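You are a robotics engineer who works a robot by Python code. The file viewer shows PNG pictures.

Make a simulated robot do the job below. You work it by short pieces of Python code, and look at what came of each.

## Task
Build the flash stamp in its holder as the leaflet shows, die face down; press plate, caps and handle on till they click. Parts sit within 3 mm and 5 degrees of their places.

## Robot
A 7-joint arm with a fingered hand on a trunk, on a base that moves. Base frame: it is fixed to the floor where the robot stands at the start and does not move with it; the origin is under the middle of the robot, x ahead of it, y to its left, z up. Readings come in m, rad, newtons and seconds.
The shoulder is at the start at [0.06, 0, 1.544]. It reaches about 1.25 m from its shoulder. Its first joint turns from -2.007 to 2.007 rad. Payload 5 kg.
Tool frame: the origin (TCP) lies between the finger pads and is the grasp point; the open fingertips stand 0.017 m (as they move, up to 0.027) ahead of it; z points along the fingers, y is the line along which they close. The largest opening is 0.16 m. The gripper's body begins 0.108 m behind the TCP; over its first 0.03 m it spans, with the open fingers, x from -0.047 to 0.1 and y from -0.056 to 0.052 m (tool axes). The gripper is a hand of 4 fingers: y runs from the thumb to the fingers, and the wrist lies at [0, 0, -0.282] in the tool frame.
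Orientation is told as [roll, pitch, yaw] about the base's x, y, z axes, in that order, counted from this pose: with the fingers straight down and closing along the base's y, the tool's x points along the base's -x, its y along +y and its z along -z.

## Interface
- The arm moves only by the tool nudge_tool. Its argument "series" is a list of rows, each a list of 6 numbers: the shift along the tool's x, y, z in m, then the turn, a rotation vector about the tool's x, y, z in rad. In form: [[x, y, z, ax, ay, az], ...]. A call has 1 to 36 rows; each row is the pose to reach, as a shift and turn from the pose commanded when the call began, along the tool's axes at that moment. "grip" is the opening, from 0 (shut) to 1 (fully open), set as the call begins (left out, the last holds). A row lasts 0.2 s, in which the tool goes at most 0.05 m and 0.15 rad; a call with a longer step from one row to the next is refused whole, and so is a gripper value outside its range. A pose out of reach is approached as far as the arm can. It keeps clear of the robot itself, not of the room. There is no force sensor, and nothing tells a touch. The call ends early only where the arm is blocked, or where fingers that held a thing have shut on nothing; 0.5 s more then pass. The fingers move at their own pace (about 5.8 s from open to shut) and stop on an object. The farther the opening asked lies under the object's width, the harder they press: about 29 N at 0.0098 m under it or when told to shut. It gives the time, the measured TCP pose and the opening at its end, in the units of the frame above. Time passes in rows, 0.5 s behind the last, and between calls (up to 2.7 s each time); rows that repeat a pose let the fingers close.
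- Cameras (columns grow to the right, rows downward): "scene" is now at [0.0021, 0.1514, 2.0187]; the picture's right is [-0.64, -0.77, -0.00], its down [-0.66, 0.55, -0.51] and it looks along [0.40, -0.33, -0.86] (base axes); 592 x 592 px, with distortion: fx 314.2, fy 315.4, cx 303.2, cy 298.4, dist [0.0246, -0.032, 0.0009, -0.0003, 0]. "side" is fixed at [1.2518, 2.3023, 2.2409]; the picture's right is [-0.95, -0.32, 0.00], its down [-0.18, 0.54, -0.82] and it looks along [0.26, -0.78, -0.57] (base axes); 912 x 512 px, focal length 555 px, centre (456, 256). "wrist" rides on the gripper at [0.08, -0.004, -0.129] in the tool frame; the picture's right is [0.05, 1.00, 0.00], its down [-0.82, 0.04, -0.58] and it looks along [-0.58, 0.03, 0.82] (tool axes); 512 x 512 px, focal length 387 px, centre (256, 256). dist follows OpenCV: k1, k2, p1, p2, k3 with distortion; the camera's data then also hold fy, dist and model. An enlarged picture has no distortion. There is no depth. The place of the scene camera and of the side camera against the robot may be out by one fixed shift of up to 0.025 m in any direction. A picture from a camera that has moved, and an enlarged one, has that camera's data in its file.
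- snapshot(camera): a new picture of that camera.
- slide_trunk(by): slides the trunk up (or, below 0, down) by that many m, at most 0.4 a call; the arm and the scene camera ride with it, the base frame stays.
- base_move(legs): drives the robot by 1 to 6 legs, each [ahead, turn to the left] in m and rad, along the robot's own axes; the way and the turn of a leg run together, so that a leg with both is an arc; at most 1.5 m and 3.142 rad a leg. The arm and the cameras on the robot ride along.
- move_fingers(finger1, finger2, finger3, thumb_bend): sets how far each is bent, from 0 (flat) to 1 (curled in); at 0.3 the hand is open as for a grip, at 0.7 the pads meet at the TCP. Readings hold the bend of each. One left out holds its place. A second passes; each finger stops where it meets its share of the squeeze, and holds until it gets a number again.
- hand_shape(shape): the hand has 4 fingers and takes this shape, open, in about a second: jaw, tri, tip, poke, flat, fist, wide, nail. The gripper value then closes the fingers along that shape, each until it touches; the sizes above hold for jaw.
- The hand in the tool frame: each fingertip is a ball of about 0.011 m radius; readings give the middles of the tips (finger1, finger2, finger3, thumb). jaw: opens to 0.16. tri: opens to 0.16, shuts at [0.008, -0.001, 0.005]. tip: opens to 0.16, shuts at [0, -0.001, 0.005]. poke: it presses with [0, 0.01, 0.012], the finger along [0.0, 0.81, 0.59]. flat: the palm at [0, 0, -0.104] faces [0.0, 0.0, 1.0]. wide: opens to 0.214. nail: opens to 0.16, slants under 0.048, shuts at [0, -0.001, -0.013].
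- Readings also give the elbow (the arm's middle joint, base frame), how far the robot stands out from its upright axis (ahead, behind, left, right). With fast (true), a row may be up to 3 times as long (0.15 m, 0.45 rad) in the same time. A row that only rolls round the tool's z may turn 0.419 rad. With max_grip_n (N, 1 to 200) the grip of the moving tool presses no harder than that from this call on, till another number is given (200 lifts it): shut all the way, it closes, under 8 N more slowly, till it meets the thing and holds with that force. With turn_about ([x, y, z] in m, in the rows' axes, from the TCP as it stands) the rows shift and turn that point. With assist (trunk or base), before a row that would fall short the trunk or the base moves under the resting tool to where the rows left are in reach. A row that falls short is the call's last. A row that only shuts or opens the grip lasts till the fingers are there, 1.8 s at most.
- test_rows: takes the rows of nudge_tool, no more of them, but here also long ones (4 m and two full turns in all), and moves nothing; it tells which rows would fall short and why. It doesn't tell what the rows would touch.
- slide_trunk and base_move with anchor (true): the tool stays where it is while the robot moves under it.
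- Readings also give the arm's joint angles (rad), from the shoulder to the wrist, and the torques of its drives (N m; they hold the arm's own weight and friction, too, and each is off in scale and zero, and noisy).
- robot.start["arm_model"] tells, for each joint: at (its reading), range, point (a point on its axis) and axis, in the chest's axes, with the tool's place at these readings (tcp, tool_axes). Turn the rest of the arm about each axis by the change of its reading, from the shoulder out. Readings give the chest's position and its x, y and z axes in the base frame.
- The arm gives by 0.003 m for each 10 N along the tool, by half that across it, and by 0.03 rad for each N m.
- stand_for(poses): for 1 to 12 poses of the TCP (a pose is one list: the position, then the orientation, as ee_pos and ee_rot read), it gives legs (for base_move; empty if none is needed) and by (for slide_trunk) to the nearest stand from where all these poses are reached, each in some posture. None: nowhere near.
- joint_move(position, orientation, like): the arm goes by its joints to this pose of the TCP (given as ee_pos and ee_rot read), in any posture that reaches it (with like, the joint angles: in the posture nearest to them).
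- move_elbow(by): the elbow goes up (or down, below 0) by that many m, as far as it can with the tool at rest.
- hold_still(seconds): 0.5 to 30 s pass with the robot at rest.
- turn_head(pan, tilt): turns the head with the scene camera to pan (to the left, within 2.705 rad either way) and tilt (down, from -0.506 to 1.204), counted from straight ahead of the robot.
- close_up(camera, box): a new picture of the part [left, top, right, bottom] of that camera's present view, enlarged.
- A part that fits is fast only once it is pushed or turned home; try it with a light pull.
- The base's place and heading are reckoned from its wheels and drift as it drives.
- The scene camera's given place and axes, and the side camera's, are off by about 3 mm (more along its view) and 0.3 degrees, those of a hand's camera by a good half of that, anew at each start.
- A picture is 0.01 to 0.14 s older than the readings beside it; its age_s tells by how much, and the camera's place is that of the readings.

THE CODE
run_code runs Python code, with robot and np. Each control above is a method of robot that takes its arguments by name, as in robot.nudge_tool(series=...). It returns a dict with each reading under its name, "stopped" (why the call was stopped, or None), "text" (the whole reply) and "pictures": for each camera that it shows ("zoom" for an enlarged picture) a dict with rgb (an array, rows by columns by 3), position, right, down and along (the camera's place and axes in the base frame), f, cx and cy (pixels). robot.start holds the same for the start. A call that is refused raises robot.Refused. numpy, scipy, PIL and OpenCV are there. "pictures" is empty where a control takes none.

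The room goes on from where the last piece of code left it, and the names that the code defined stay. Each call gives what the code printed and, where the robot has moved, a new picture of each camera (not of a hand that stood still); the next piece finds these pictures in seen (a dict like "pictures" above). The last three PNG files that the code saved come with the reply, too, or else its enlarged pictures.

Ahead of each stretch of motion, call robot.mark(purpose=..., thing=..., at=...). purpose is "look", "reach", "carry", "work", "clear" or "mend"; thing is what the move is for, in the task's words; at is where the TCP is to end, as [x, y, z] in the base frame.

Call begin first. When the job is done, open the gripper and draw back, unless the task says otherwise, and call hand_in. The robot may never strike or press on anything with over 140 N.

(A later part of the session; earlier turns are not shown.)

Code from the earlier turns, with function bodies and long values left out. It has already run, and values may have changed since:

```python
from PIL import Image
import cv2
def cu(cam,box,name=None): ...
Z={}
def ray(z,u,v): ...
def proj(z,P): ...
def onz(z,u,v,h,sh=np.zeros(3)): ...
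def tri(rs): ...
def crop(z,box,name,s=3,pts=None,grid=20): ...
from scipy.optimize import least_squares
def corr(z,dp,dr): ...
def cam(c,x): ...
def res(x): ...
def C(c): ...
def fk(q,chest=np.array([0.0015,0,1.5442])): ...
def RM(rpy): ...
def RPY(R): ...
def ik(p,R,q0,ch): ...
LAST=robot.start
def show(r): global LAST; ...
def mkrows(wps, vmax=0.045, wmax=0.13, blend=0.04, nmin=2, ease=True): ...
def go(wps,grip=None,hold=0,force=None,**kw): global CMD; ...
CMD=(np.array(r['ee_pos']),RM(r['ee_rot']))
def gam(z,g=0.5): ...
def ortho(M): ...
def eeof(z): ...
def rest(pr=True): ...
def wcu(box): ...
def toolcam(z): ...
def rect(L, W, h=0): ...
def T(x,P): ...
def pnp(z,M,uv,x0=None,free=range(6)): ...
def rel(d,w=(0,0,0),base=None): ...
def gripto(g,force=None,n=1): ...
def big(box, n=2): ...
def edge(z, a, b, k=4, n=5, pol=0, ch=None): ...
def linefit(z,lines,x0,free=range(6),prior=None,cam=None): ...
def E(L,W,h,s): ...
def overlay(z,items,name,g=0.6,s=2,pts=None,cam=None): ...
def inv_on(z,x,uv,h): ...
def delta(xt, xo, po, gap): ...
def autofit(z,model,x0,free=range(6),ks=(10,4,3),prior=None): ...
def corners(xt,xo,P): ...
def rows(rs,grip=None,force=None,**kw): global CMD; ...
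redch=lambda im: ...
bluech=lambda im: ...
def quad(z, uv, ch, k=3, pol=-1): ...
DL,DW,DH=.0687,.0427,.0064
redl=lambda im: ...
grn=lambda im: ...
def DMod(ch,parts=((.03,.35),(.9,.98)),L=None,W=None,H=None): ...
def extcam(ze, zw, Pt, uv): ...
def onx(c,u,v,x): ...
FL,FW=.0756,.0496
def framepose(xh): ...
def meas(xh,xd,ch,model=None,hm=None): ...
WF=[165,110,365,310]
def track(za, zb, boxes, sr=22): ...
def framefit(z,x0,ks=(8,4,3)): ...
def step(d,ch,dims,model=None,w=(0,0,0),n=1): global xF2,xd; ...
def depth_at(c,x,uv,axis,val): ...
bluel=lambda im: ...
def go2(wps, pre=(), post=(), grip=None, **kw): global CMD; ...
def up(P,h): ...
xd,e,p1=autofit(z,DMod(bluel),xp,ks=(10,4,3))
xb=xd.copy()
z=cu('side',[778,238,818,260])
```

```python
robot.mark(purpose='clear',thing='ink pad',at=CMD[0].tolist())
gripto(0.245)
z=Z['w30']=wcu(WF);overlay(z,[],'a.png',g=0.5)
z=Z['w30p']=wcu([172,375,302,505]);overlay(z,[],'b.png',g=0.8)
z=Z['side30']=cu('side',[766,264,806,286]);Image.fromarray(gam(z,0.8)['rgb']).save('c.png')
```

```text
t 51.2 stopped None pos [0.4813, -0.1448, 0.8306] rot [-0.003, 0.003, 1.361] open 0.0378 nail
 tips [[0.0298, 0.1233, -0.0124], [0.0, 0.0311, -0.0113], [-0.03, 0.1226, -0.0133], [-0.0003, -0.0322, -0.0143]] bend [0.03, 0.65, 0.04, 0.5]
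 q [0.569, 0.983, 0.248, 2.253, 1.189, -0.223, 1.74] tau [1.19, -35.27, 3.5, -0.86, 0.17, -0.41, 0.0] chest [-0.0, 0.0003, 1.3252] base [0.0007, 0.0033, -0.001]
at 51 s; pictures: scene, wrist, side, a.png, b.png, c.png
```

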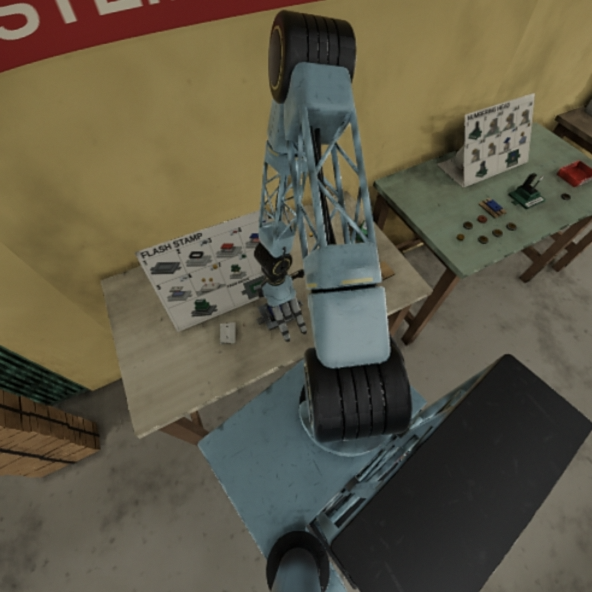

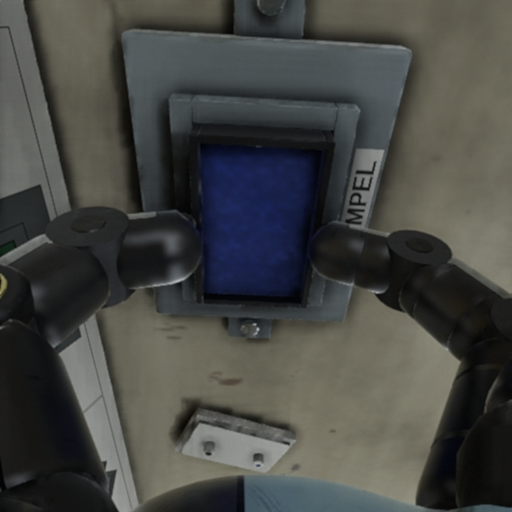

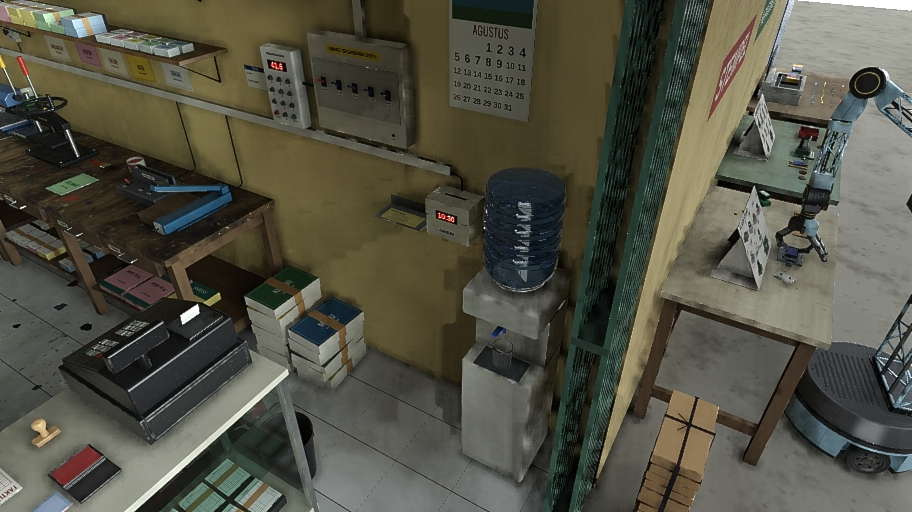

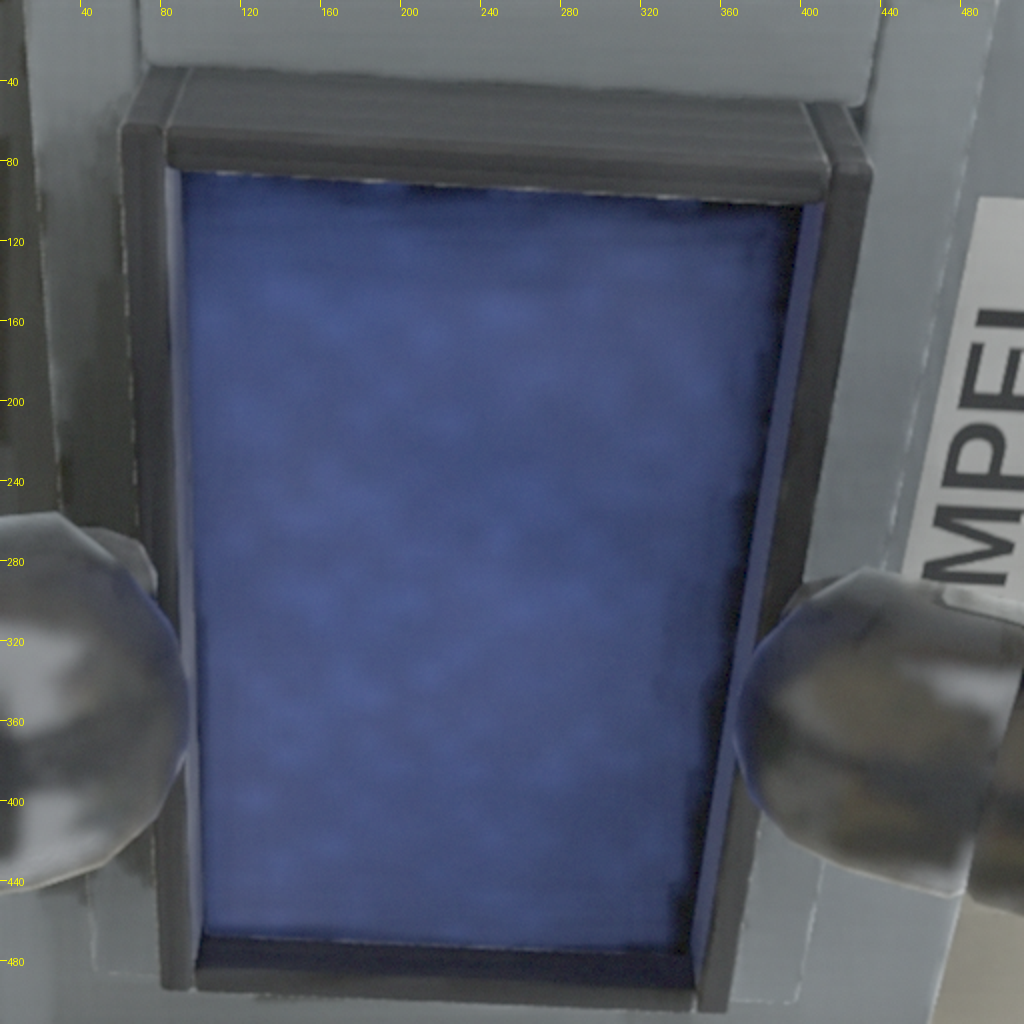

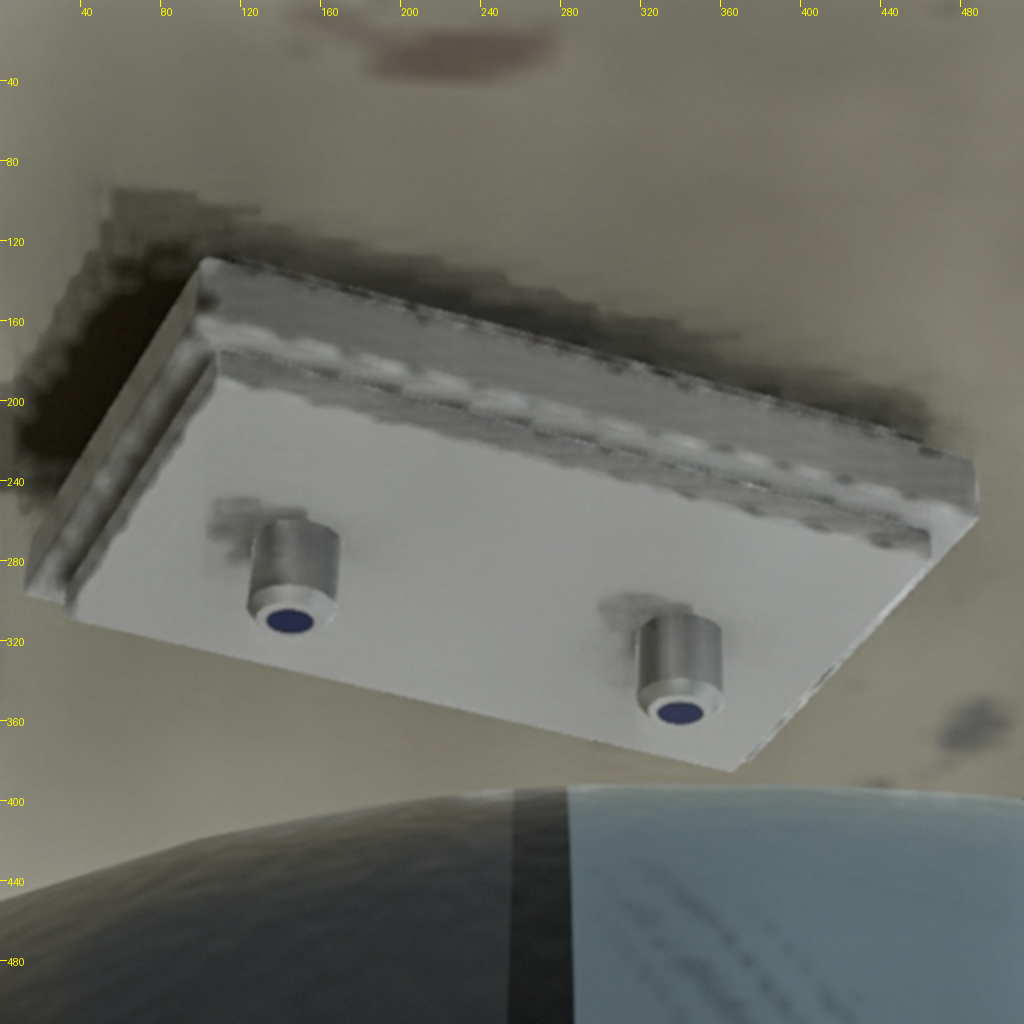

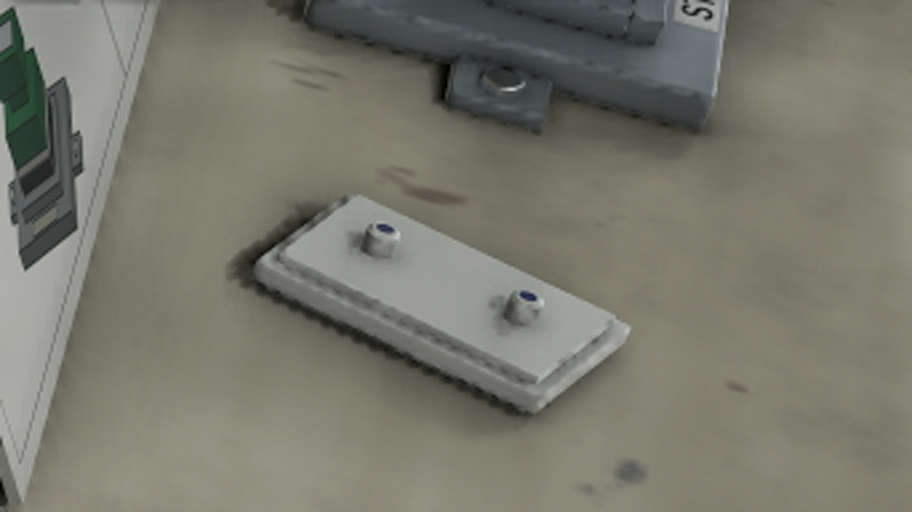

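```python
z=Z['w30']
xF,e=pnp(z,rect(FL,FW),[(60.5,62.5),(437,82.5),(364,506.5),(81,494.5)]);print(xF,e)
print(depth_at(toolcam(z),xF,[(102,467),(345,477.5)],0,-.0346))
print(depth_at(toolcam(z),xF,[(402,103),(346,470)],1,.0216),depth_at(toolcam(z),xF,[(90.5,87),(101,465)],1,-.0216))
xF30=xF.copy()
# plate: joint fit over two wrist views and the scene view
def plate(q):
    c,yaw,zt,hb,hf,hp,s=q[:2],q[2],q[3],q[4],q[5],q[6],q[7]
    a=np.array([np.cos(yaw),np.sin(yaw),0]);b=np.array([-a[1],a[0],0]);C0=np.r_[c,zt];k=np.array([0,0,1.])
    P=lambda i,j,L,W,h:C0+a*i*L/2+b*j*W/2+k*h
    return dict(t1=P(1,-1,DL,DW,0),t2=P(-1,-1,DL,DW,0),t3=P(-1,1,DL,DW,0),t4=P(1,1,DL,DW,0),f2=P(-1,-1,FL,FW,-hb),f4=P(1,1,FL,FW,-hb),
                b1=P(1,-1,FL,FW,-hb-hf),b2=P(-1,-1,FL,FW,-hb-hf),p1=C0+a*s+k*hp,p2=C0-a*s+k*hp)
o1=dict(t1=(109,187),t2=(466,279),t3=(366,386.5),t4=(32,308.5),f2=(490,259),f4=(11,297),b1=(102,127),b2=(488,230),p1=(145,310.5),p2=(340,356.5))
o2=dict(t1=(108,167),t2=(441,258),t3=(348,371.5),t4=(36,292),f2=(464,241),f4=(16,283),b1=(102,113),b2=(461.5,215),p1=(141.7,286),p2=(324,332.5))
def f(q):
    D=plate(q);r=[]
    for k,v in o1.items(): r+=list(proj(Z['w30p'],D[k])[0]-v)
    for k,v in o2.items(): r+=list(proj(Z['w4p'],D[k]+q[8:11])[0]-v)
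    return np.array(r)
s=least_squares(f,[.53,.05,-.56,.812,.003,.005,.008,.019,0,0,0],x_scale=.01);print(s.x,np.sqrt(np.mean(s.fun**2)))
p,R=Z['w30p']['ee'];print('frame top',p+R@xF[:3],CMD[0],CMD[0]+CMD[1]@xF[:3])
```

```text
[-0.0008 -0.0003 -0.0004 -0.0052 -0.0036 -0.0015] 0.0783833064269259
[[-0.0346 -0.0215  0.0039]
 [-0.0346  0.0214  0.0038]]
[[ 0.0329  0.0216  0.0053]
 [-0.0338  0.0216  0.0049]] [[ 0.0331 -0.0216  0.0047]
 [-0.0336 -0.0216  0.0032]]
[ 0.5277  0.0447 -0.5844  0.8119  0.0029  0.0058  0.0073  0.019   0.      0.0013  0.0009] 0.6499900614915902
frame top [ 0.4814 -0.1456  0.8306] [ 0.4806 -0.1457  0.8323] [ 0.4811 -0.145   0.8327]
at 51 s; pictures: none, as the robot has not moved
```

```python
RL=RM([0,0,2.565]);p=CMD[0]
wps=[([p[0],p[1],0.875],CMD[1]),([0.525,0.035,0.885],RM([0,0,2.5])),([0.528,0.046,0.858],RL)]
t=robot.test_rows(series=mkrows(wps,blend=0.025).tolist())['text'];print(t)
if t.startswith('every row'):
    robot.mark(purpose='reach',thing='plate',at=[0.528,0.046,0.819])
    go(wps,blend=0.025,grip=0.6)
    show(robot.hand_shape(shape='jaw'))
    rest()
    z=Z['w31']=wcu([160,70,370,280]);overlay(z,[],'a.png',g=0.9)
```

```text
every row is in reach
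fingertips at the last pose, as now bent (base frame): [[0.486, -0.072, 0.87], [0.511, 0.022, 0.868], [0.436, -0.039, 0.87], [0.545, 0.074, 0.87]]
t 54.5 stopped None pos [0.5275, 0.0465, 0.8563] rot [0.004, 0.001, 2.565] open 0.0963 nail
 tips [[0.03, 0.1246, -0.015], [0.0, 0.0593, 0.0068], [-0.0302, 0.1249, -0.0153], [0.0003, -0.061, 0.0037]] bend [0.01, 0.46, 0.01, 0.46]
 q [-0.138, 0.908, -0.04, 2.222, 1.077, 0.031, 1.185] tau [2.06, -35.11, -0.15, -1.85, 0.3, -0.41, -0.02] chest [0.0001, 0.0004, 1.3252] base [0.0007, 0.0033, -0.001]
 rows 12 err [-0.0005  0.0005 -0.0017] [-0.0039  0.0013 -0.    ]
t 55.4 stopped None pos [0.5275, 0.0462, 0.8563] rot [0.004, 0.001, 2.564] open 0.1592 jaw
 tips [[0.0304, 0.0911, 0.0058], [-0.0002, 0.0898, 0.0063], [-0.0292, 0.0923, 0.0052], [0.0005, -0.0888, 0.0062]] bend [0.29, 0.3, 0.29, 0.31]
 q [-0.136, 0.908, -0.038, 2.222, 1.075, 0.03, 1.185] tau [1.1, -34.09, -0.31, -3.33, 0.16, -0.38, 0.03] chest [-0.0, 0.0005, 1.3252] base [0.0007, 0.0033, -0.001]
rest [0.5269 0.0446 0.8559] [0.0039 0.0009 2.563 ] vs cmd [-0.0011 -0.0014 -0.0021] [-0.0037  0.0014 -0.002 ]
at 55 s; pictures: scene, wrist, side, a.png
```

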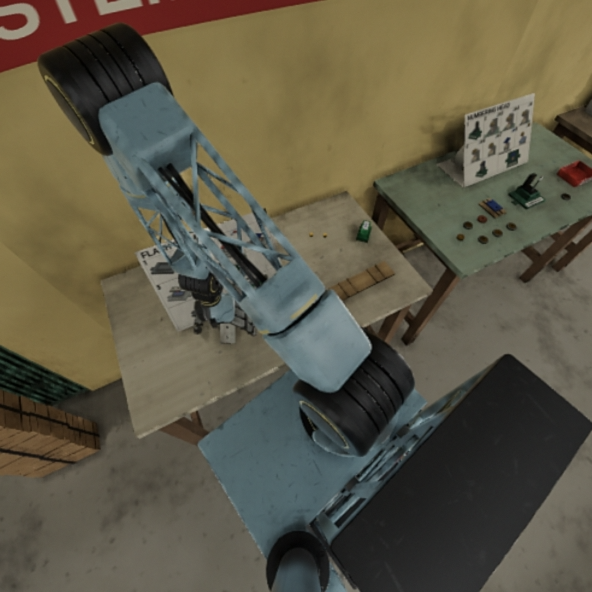

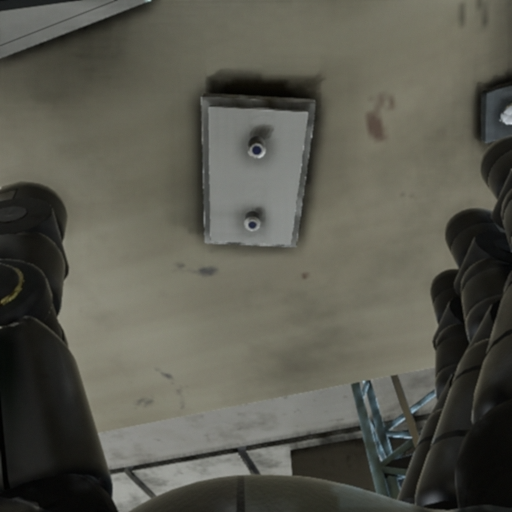

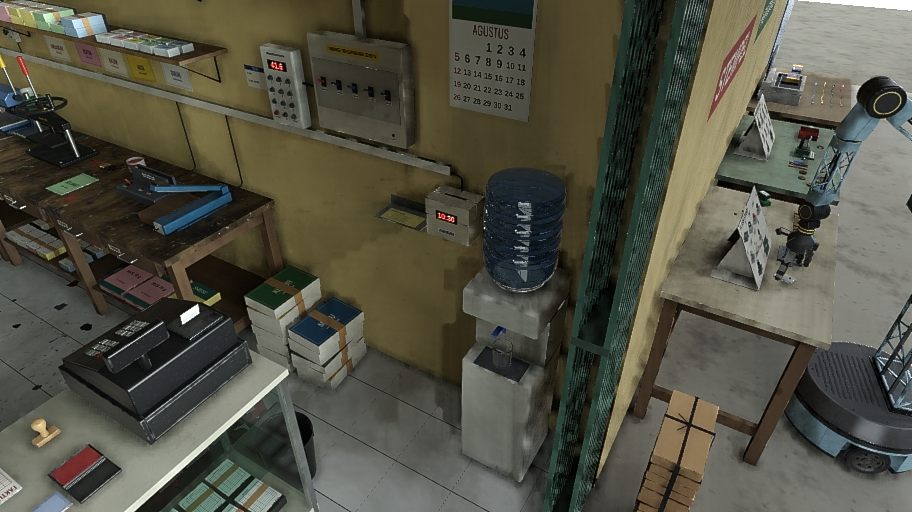

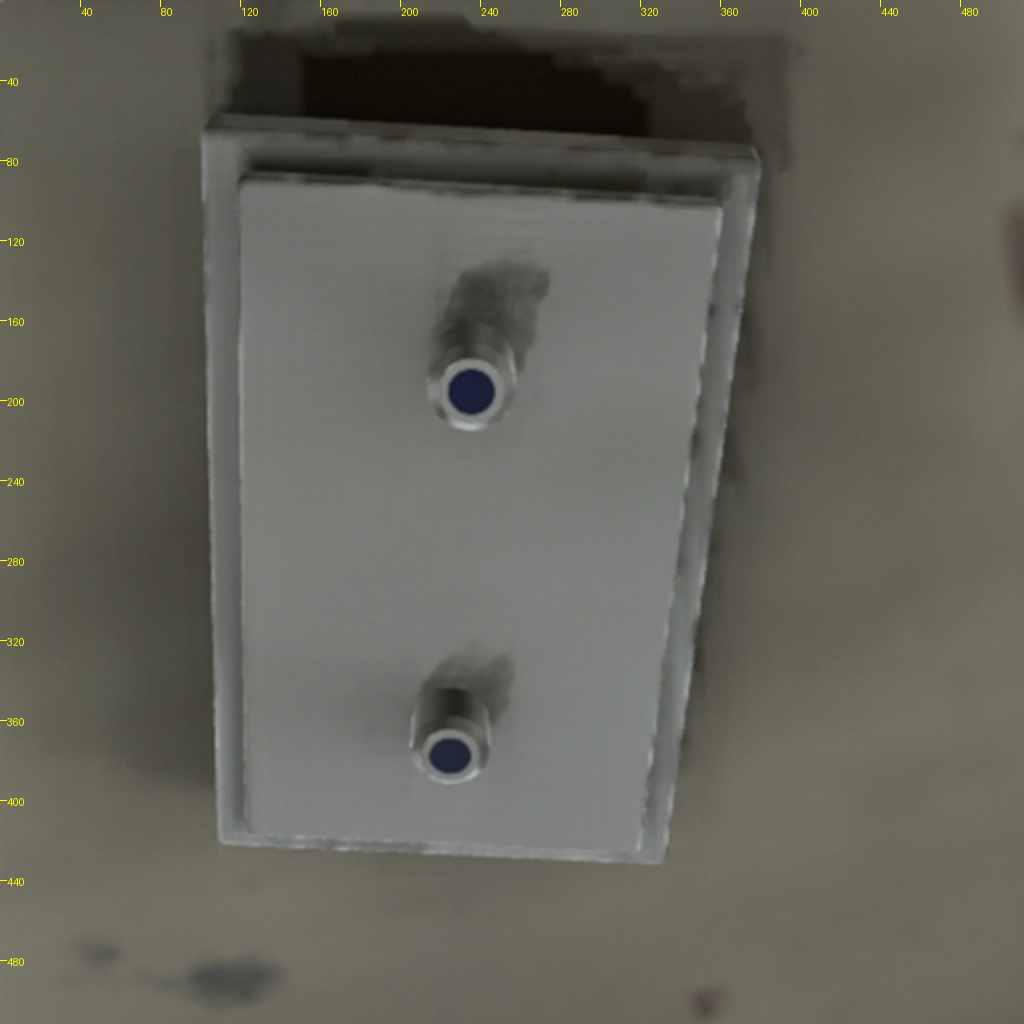

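```python
PLF,PLB,POST=.0055,.003,.0102
z=Z['w31'];uv=[(100.5,65),(381,80.5),(332,431.5),(109.5,421.5),(235.7,195.7),(225,377.8)]
MP=np.r_[rect(FL,FW),[[.019,0,-POST],[-.019,0,-POST]]]
xl,e=pnp(z,MP,uv);print(xl,e,z['ee'][0]+z['ee'][1]@xl[:3]);print(pnp(z,MP[:4],uv[:4]))
print(inv_on(z,xl,[(119.5,90),(361,104),(320.5,425),(122.5,416)],-.003))
d=np.array([xl[0],xl[1]+.0002,xl[2]-.0085-.005])
w=rel(d,[0,0,xl[5]]);robot.mark(purpose='reach',thing='plate',at=(w[0]-[0,0,.005]).tolist())
go([w],grip=0.37,nmin=17,ease=False)
rest()
def dots(z,x,P):
    im=z['rgb'].astype(float);b=(im[...,2]-im[...,0])/(im.sum(2)+30);out=[]
    for u,v in proj(toolcam(z),T(x,np.array(P))):
        r=38;x0,y0=max(0,int(u)-r),max(0,int(v)-r);s=b[y0:y0+2*r,x0:x0+2*r];m=(s>0.5*np.percentile(s,98)).astype(np.uint8)
        n,lab,st,c=cv2.connectedComponentsWithStats(m);i=1+np.argmax(st[1:,4]);out.append(c[i]+[x0+.5,y0+.5])
    return np.array(out)
z=Z['w32']=wcu([160,95,375,310]);x0=np.r_[xl[:3]-d,0,0,0];D=dots(z,x0,MP[4:]);print(D)
print(pnp(z,MP[4:],D,x0,free=[0,1,2,5]))
overlay(z,[(T(x0,rect(FL,FW)),'lime')],'a.png',g=0.8,pts=D)
```

```text
[ 0.0007 -0.0014  0.0459  0.0026  0.006   0.0015] 0.3353553712641474 [0.5283 0.0453 0.81  ]
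(array([ 0.0008, -0.0014,  0.0456,  0.0036,  0.0114,  0.0014]), np.float64(0.2191371672729408))
[[ 0.0344 -0.0213 -0.003 ]
 [ 0.0343  0.0214 -0.003 ]
 [-0.0342  0.0217 -0.003 ]
 [-0.0342 -0.0217 -0.003 ]]
t 59.3 stopped None pos [0.5287, 0.0469, 0.8237] rot [0.004, 0.001, 2.564] open 0.0597 jaw
 tips [[0.0301, 0.0398, 0.0059], [0.0002, 0.0399, 0.0068], [-0.0301, 0.04, 0.0069], [-0.0004, -0.043, 0.0038]] bend [0.55, 0.55, 0.55, 0.55]
 q [-0.068, 0.979, 0.04, 2.185, 1.065, -0.042, 1.175] tau [2.63, -35.3, 1.5, -1.04, 0.22, -0.41, 0.06] chest [-0.0, 0.0006, 1.3252] base [0.0007, 0.0033, -0.001]
 rows 17 err [-0.0006  0.0003 -0.0019] [-0.0039  0.0013  0.0005]
rest [0.5289 0.0466 0.8241] [ 0.0056 -0.0002  2.564 ] vs cmd [-0.0004 -0.0001 -0.0015] [-0.0046  0.0032  0.0005]
[[247.3915 207.9   ]
 [233.2294 403.1832]]
(array([0.0001, 0.0013, 0.0142, 0.    , 0.    , 0.0018]), np.float64(1.4210854715202004e-14))
at 59 s; pictures: scene, wrist, side, a.png
```

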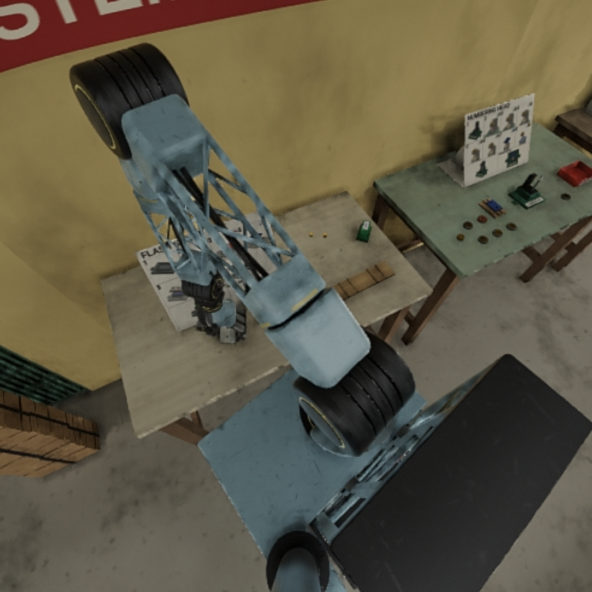

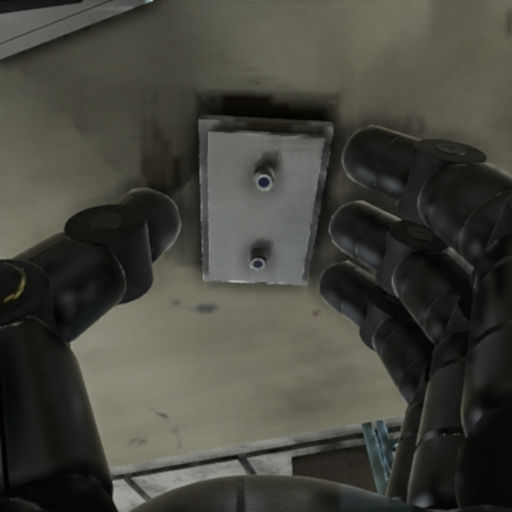

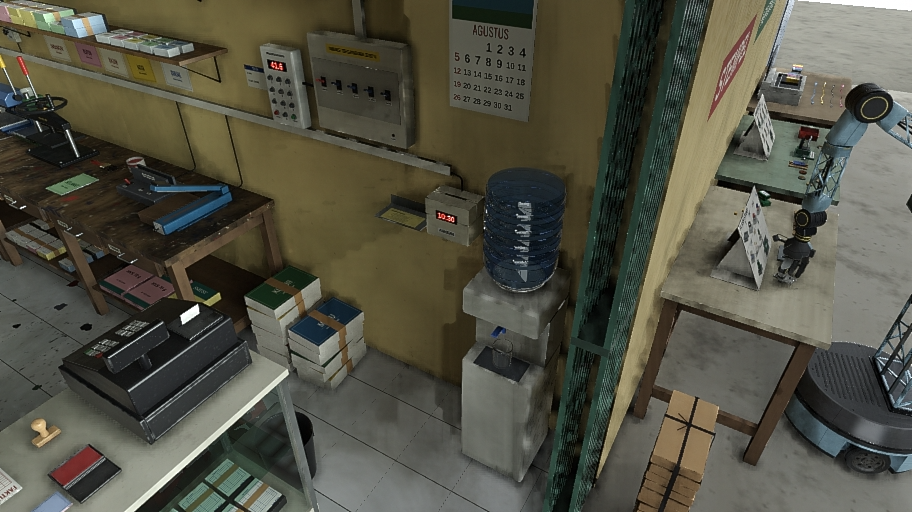

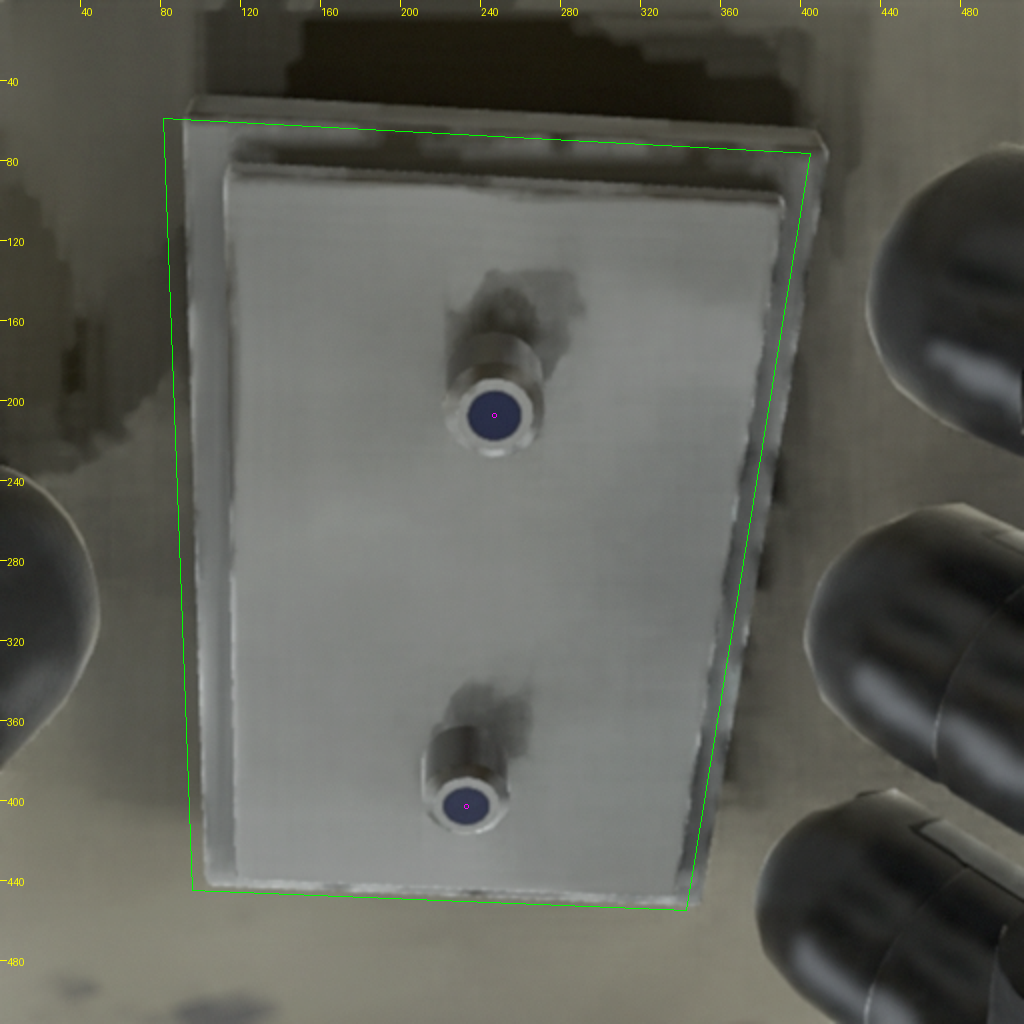

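```python
d=np.array([0,.0008,.0062]);rows([d*.6,d])
WL=[160,95,375,310]
z=wcu(WL);xl=np.array([0,0,.008,0,0,0]);xl,e=pnp(z,MP[4:],dots(z,xl,MP[4:]),xl,free=[0,1,2,5]);print(xl)
if xl[2]<.0088:
    gripto(0,force=12)
    z=Z['w33']=wcu(WL);xl,e=pnp(z,MP[4:],dots(z,xl,MP[4:]),xl,free=[0,1,2,5]);print(xl)
overlay(z,[(T(xl,rect(FL,FW)),'lime')],'a.png',g=0.8)
```

```text
t 60.0 stopped None pos [0.528, 0.0466, 0.8173] rot [0.006, -0.001, 2.564] open 0.0597 jaw
 tips [[0.0301, 0.0398, 0.0059], [-0.0002, 0.0402, 0.0059], [-0.03, 0.0398, 0.0058], [-0.0004, -0.043, 0.0038]] bend [0.55, 0.55, 0.55, 0.55]
 q [-0.056, 0.991, 0.049, 2.178, 1.059, -0.051, 1.173] tau [2.12, -34.09, 1.9, -2.74, 0.17, -0.71, -0.09] chest [-0.0004, 0.0006, 1.3253] base [0.0007, 0.0033, -0.001]
[-0.0005  0.      0.0088  0.      0.      0.0014]
at 60 s; pictures: scene, wrist, side, a.png
```

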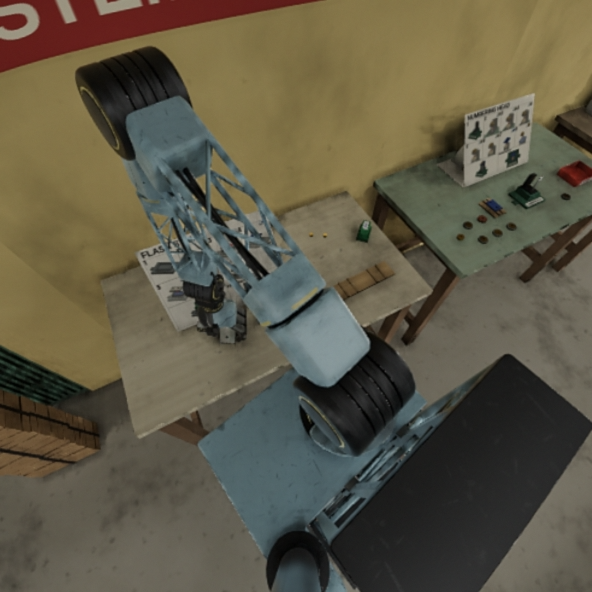

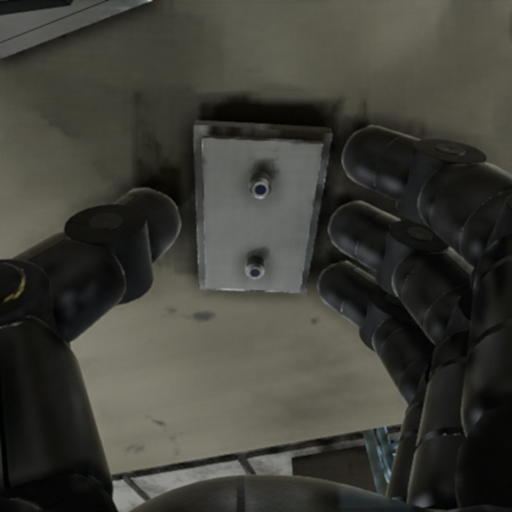

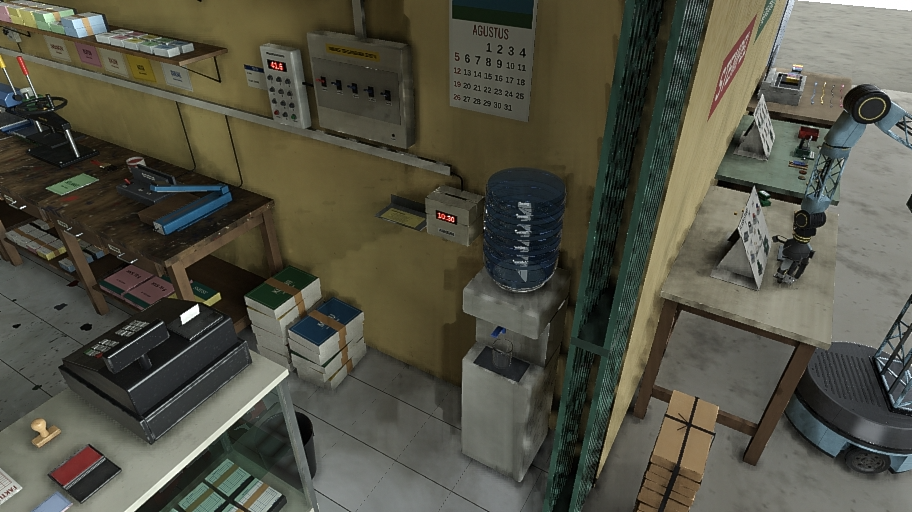

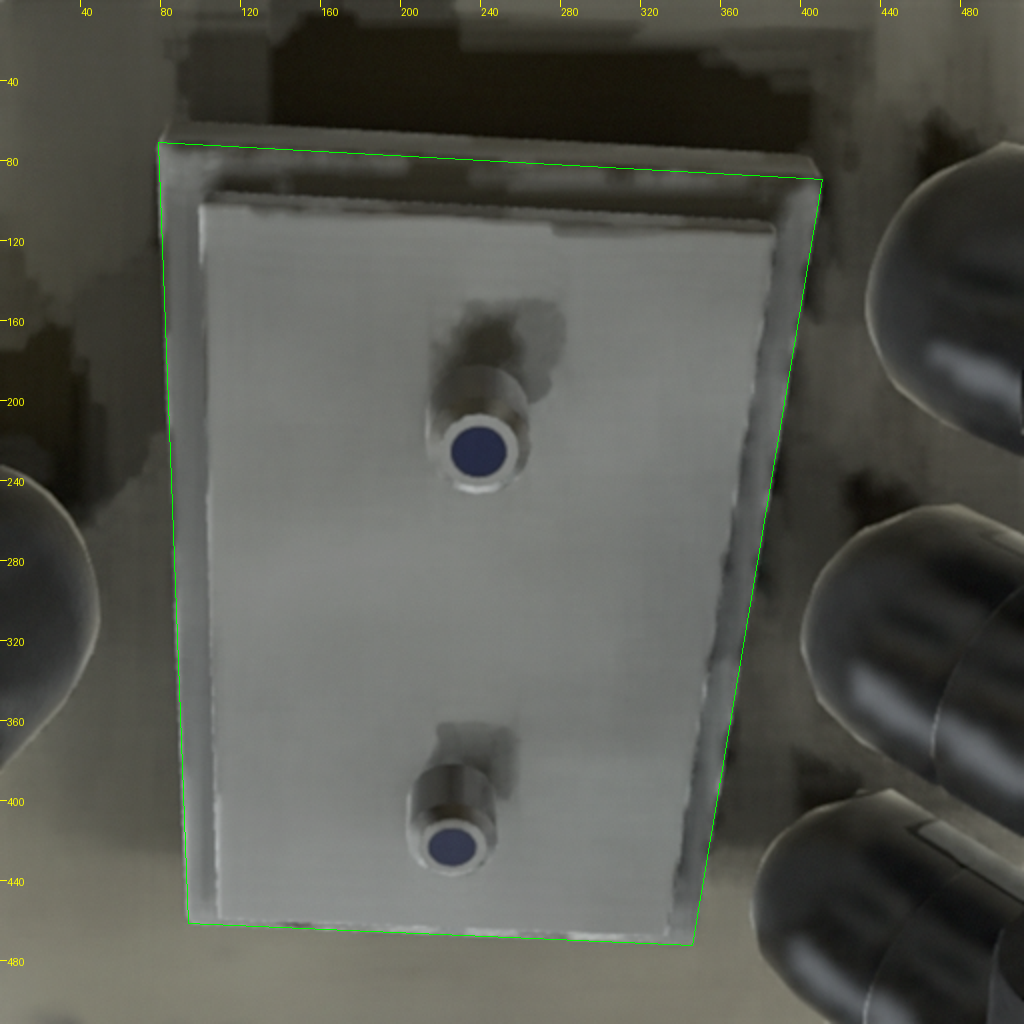

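```python
gripto(0,force=10)
z=Z['w33']=wcu(WL);xl,e=pnp(z,MP[4:],dots(z,xl,MP[4:]),xl,free=[0,1,2,5]);print(xl)
if 0.04<LAST['opening']<0.05:
    robot.mark(purpose='carry',thing='plate',at=[0.481,-0.1455,0.846])
    rows([[0,0,-.004],[0,0,-.011],[0,0,-.018]])
z=Z['w34']=wcu(WL);xl,e=pnp(z,MP[4:],dots(z,xl,MP[4:]),xl,free=[0,1,2,5]);print(xl)
overlay(z,[(T(xl,rect(FL,FW)),'lime')],'a.png',g=0.8)
z=cu('side',[766,258,811,286]);Image.fromarray(gam(z,0.7)['rgb']).save('c.png')
```

```text
t 61.5 stopped None pos [0.529, 0.0467, 0.8188] rot [0.002, 0.001, 2.564] open 0.0452 jaw
 tips [[0.0298, 0.0306, 0.0061], [0.0004, 0.0316, 0.0064], [-0.0296, 0.0321, 0.0057], [-0.0002, -0.0361, 0.0037]] bend [0.6, 0.6, 0.59, 0.58]
 q [-0.049, 0.991, 0.056, 2.18, 1.058, -0.056, 1.171] tau [2.42, -33.42, 0.46, -1.22, 0.24, -0.65, 0.04] chest [-0.0001, 0.0005, 1.3252] base [0.0007, 0.0033, -0.001]
[-0.0007 -0.0024  0.0087  0.      0.     -0.0093]
t 62.8 stopped stopped in row 3: the held thing left the tool; the commanded pose is now the measured one pos [0.529, 0.0471, 0.835] rot [0.004, 0.001, 2.564] open 0.0293 jaw
 tips [[0.0303, 0.0243, 0.0071], [0.0, 0.0255, 0.0076], [-0.03, 0.026, 0.007], [0.0, -0.0294, 0.0046]] bend [0.63, 0.63, 0.62, 0.62]
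 q [-0.091, 0.953, 0.012, 2.196, 1.072, -0.016, 1.175] tau [0.68, -34.64, -0.27, -2.49, 0.38, -0.58, -0.15] chest [-0.0, 0.0006, 1.3252] base [0.0007, 0.0033, -0.001]
[ 0.0053 -0.0012  0.0082  0.      0.     -0.1552]
at 64 s; pictures: scene, wrist, side, a.png, c.png
```

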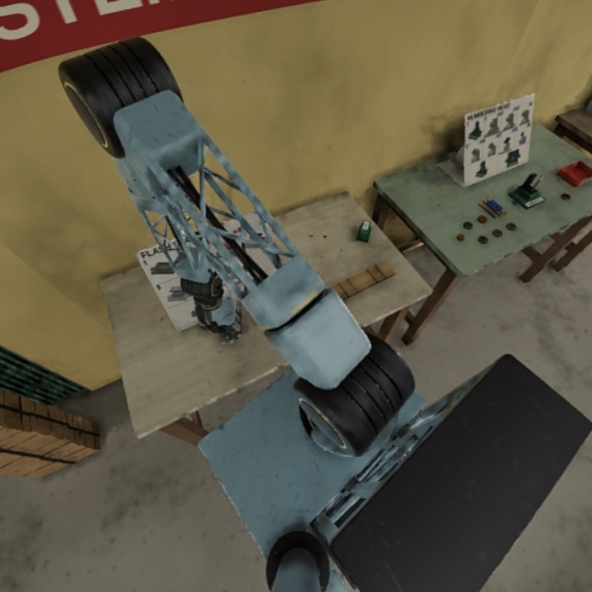

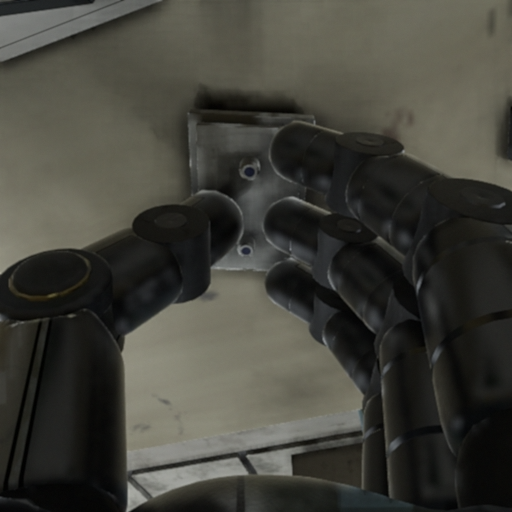

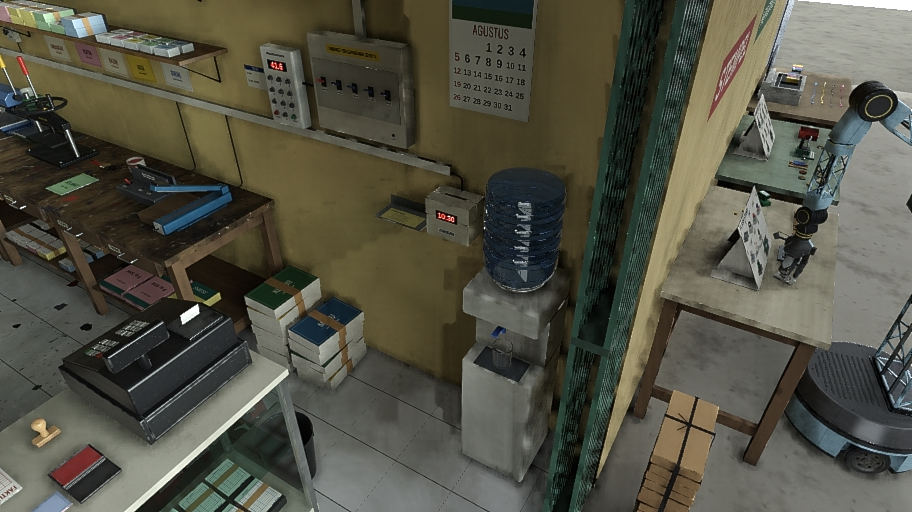

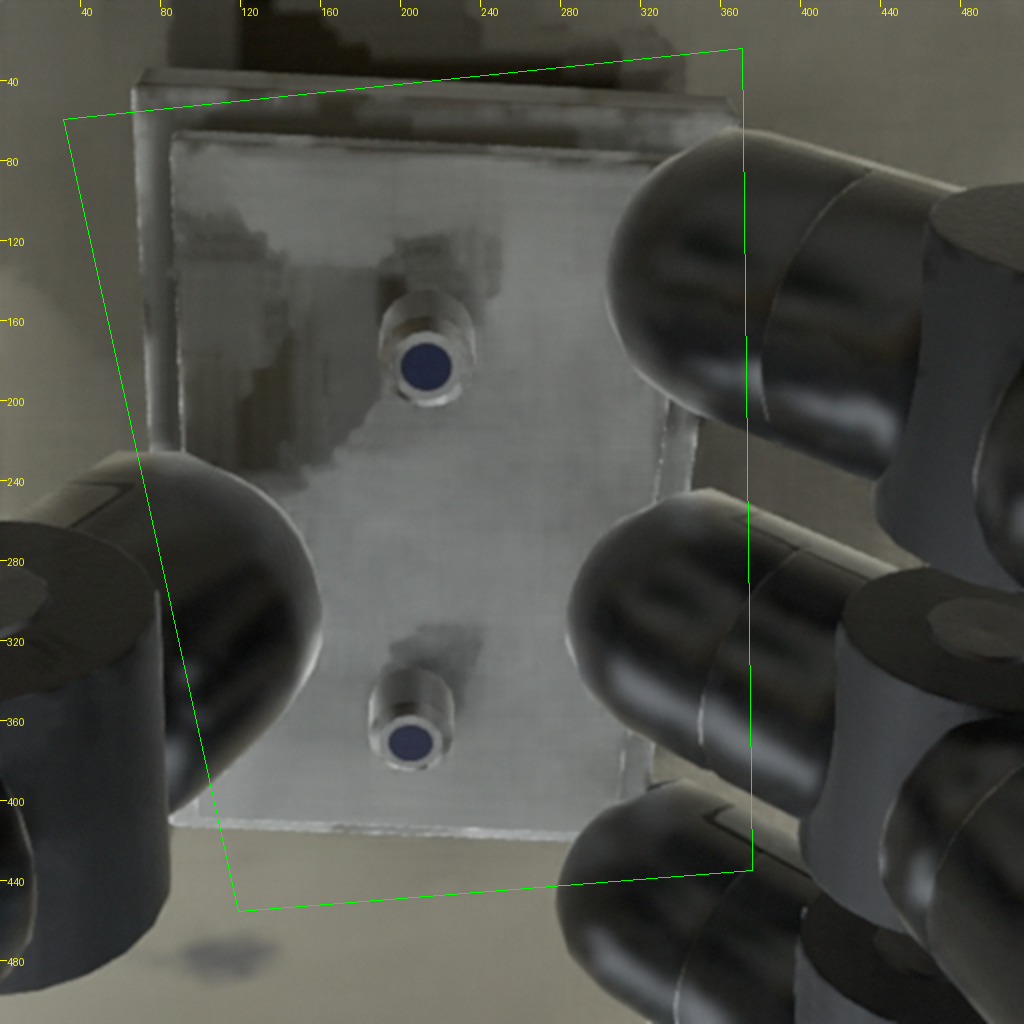

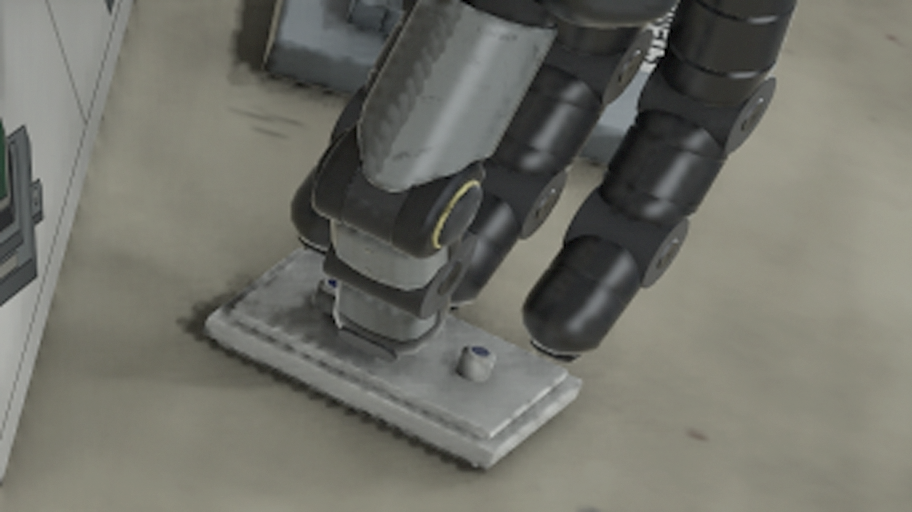

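```python
CMD=(np.array(LAST['ee_pos']),RM(LAST['ee_rot']))
z=Z['w34'];xl=np.array([0,-.003,.025,0,0,0]);xl,e=pnp(z,MP[4:],dots(z,xl,MP[4:]),xl,free=[0,1,2,5]);print(xl)
robot.mark(purpose='mend',thing='plate',at=[0.531,0.05,0.805])
show(robot.hand_shape(shape='nail'))
d=np.array([xl[0],xl[1]+.001,.006])
go([rel(d,[-.032,0,xl[5]])],grip=0.30,nmin=19,ease=False,force=5)
p,R=rest()
z=Z['w35']=wcu(WL);xl=np.array([0,-.001,.019,.034,0,0]);D=dots(z,xl,MP[4:]);xl,e=pnp(z,MP[4:],D,xl,free=[0,1,2,5]);print(xl,p+R@xl[:3])
print(p+z['tips']@R.T)
overlay(z,[(T(xl,rect(FL,FW)),'lime')],'a.png',g=0.8,pts=D)
z=cu('side',[766,250,826,286]);Image.fromarray(gam(z,0.7)['rgb']).save('c.png')
```

```text
[-0.0008 -0.004   0.0251  0.      0.     -0.0042]
t 64.4 stopped None pos [0.529, 0.0471, 0.8349] rot [0.004, 0.001, 2.564] open 0.1602 nail
 tips [[0.0303, 0.1204, -0.0099], [-0.0006, 0.0866, 0.0081], [-0.0302, 0.1164, -0.0074], [0.0004, -0.0849, 0.0073]] bend [0.06, 0.32, 0.1, 0.32]
 q [-0.093, 0.953, 0.01, 2.196, 1.072, -0.014, 1.175] tau [2.51, -33.89, -0.08, -0.25, 0.16, -0.62, -0.11] chest [-0.0, 0.0006, 1.3252] base [0.0007, 0.0033, -0.001]
t 68.5 stopped None pos [0.531, 0.0499, 0.8279] rot [0.031, -0.001, 2.564] open 0.0487 nail
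 tips [[0.0295, 0.1259, -0.0149], [0.0003, 0.0345, -0.0109], [-0.0299, 0.1251, -0.0148], [0.0, -0.0367, -0.0138]] bend [0.01, 0.62, 0.01, 0.45]
 q [-0.187, 0.972, -0.072, 2.173, 1.094, 0.042, 1.199] tau [2.1, -35.3, -1.68, -2.63, 0.04, -0.44, -0.24] chest [0.0006, 0.0007, 1.3233] base [0.0007, 0.0033, -0.001]
 rows 19 err [ 0.001  -0.0002 -0.0011] [ 0.0052 -0.0011 -0.0042]
rest [0.5316 0.0485 0.8292] [ 0.0312 -0.0017  2.5621] vs cmd [ 0.0015 -0.0015  0.0002] [ 0.0055 -0.0004 -0.006 ]
[-0.0005 -0.0014  0.0189  0.034   0.     -0.004 ] [0.5316 0.0495 0.8103]
[[ 0.4876 -0.0725  0.8479]
 [ 0.5131  0.0198  0.8411]
 [ 0.4383 -0.0394  0.8479]
 [ 0.5519  0.0796  0.8418]]
at 69 s; pictures: scene, wrist, side, a.png, c.png
```

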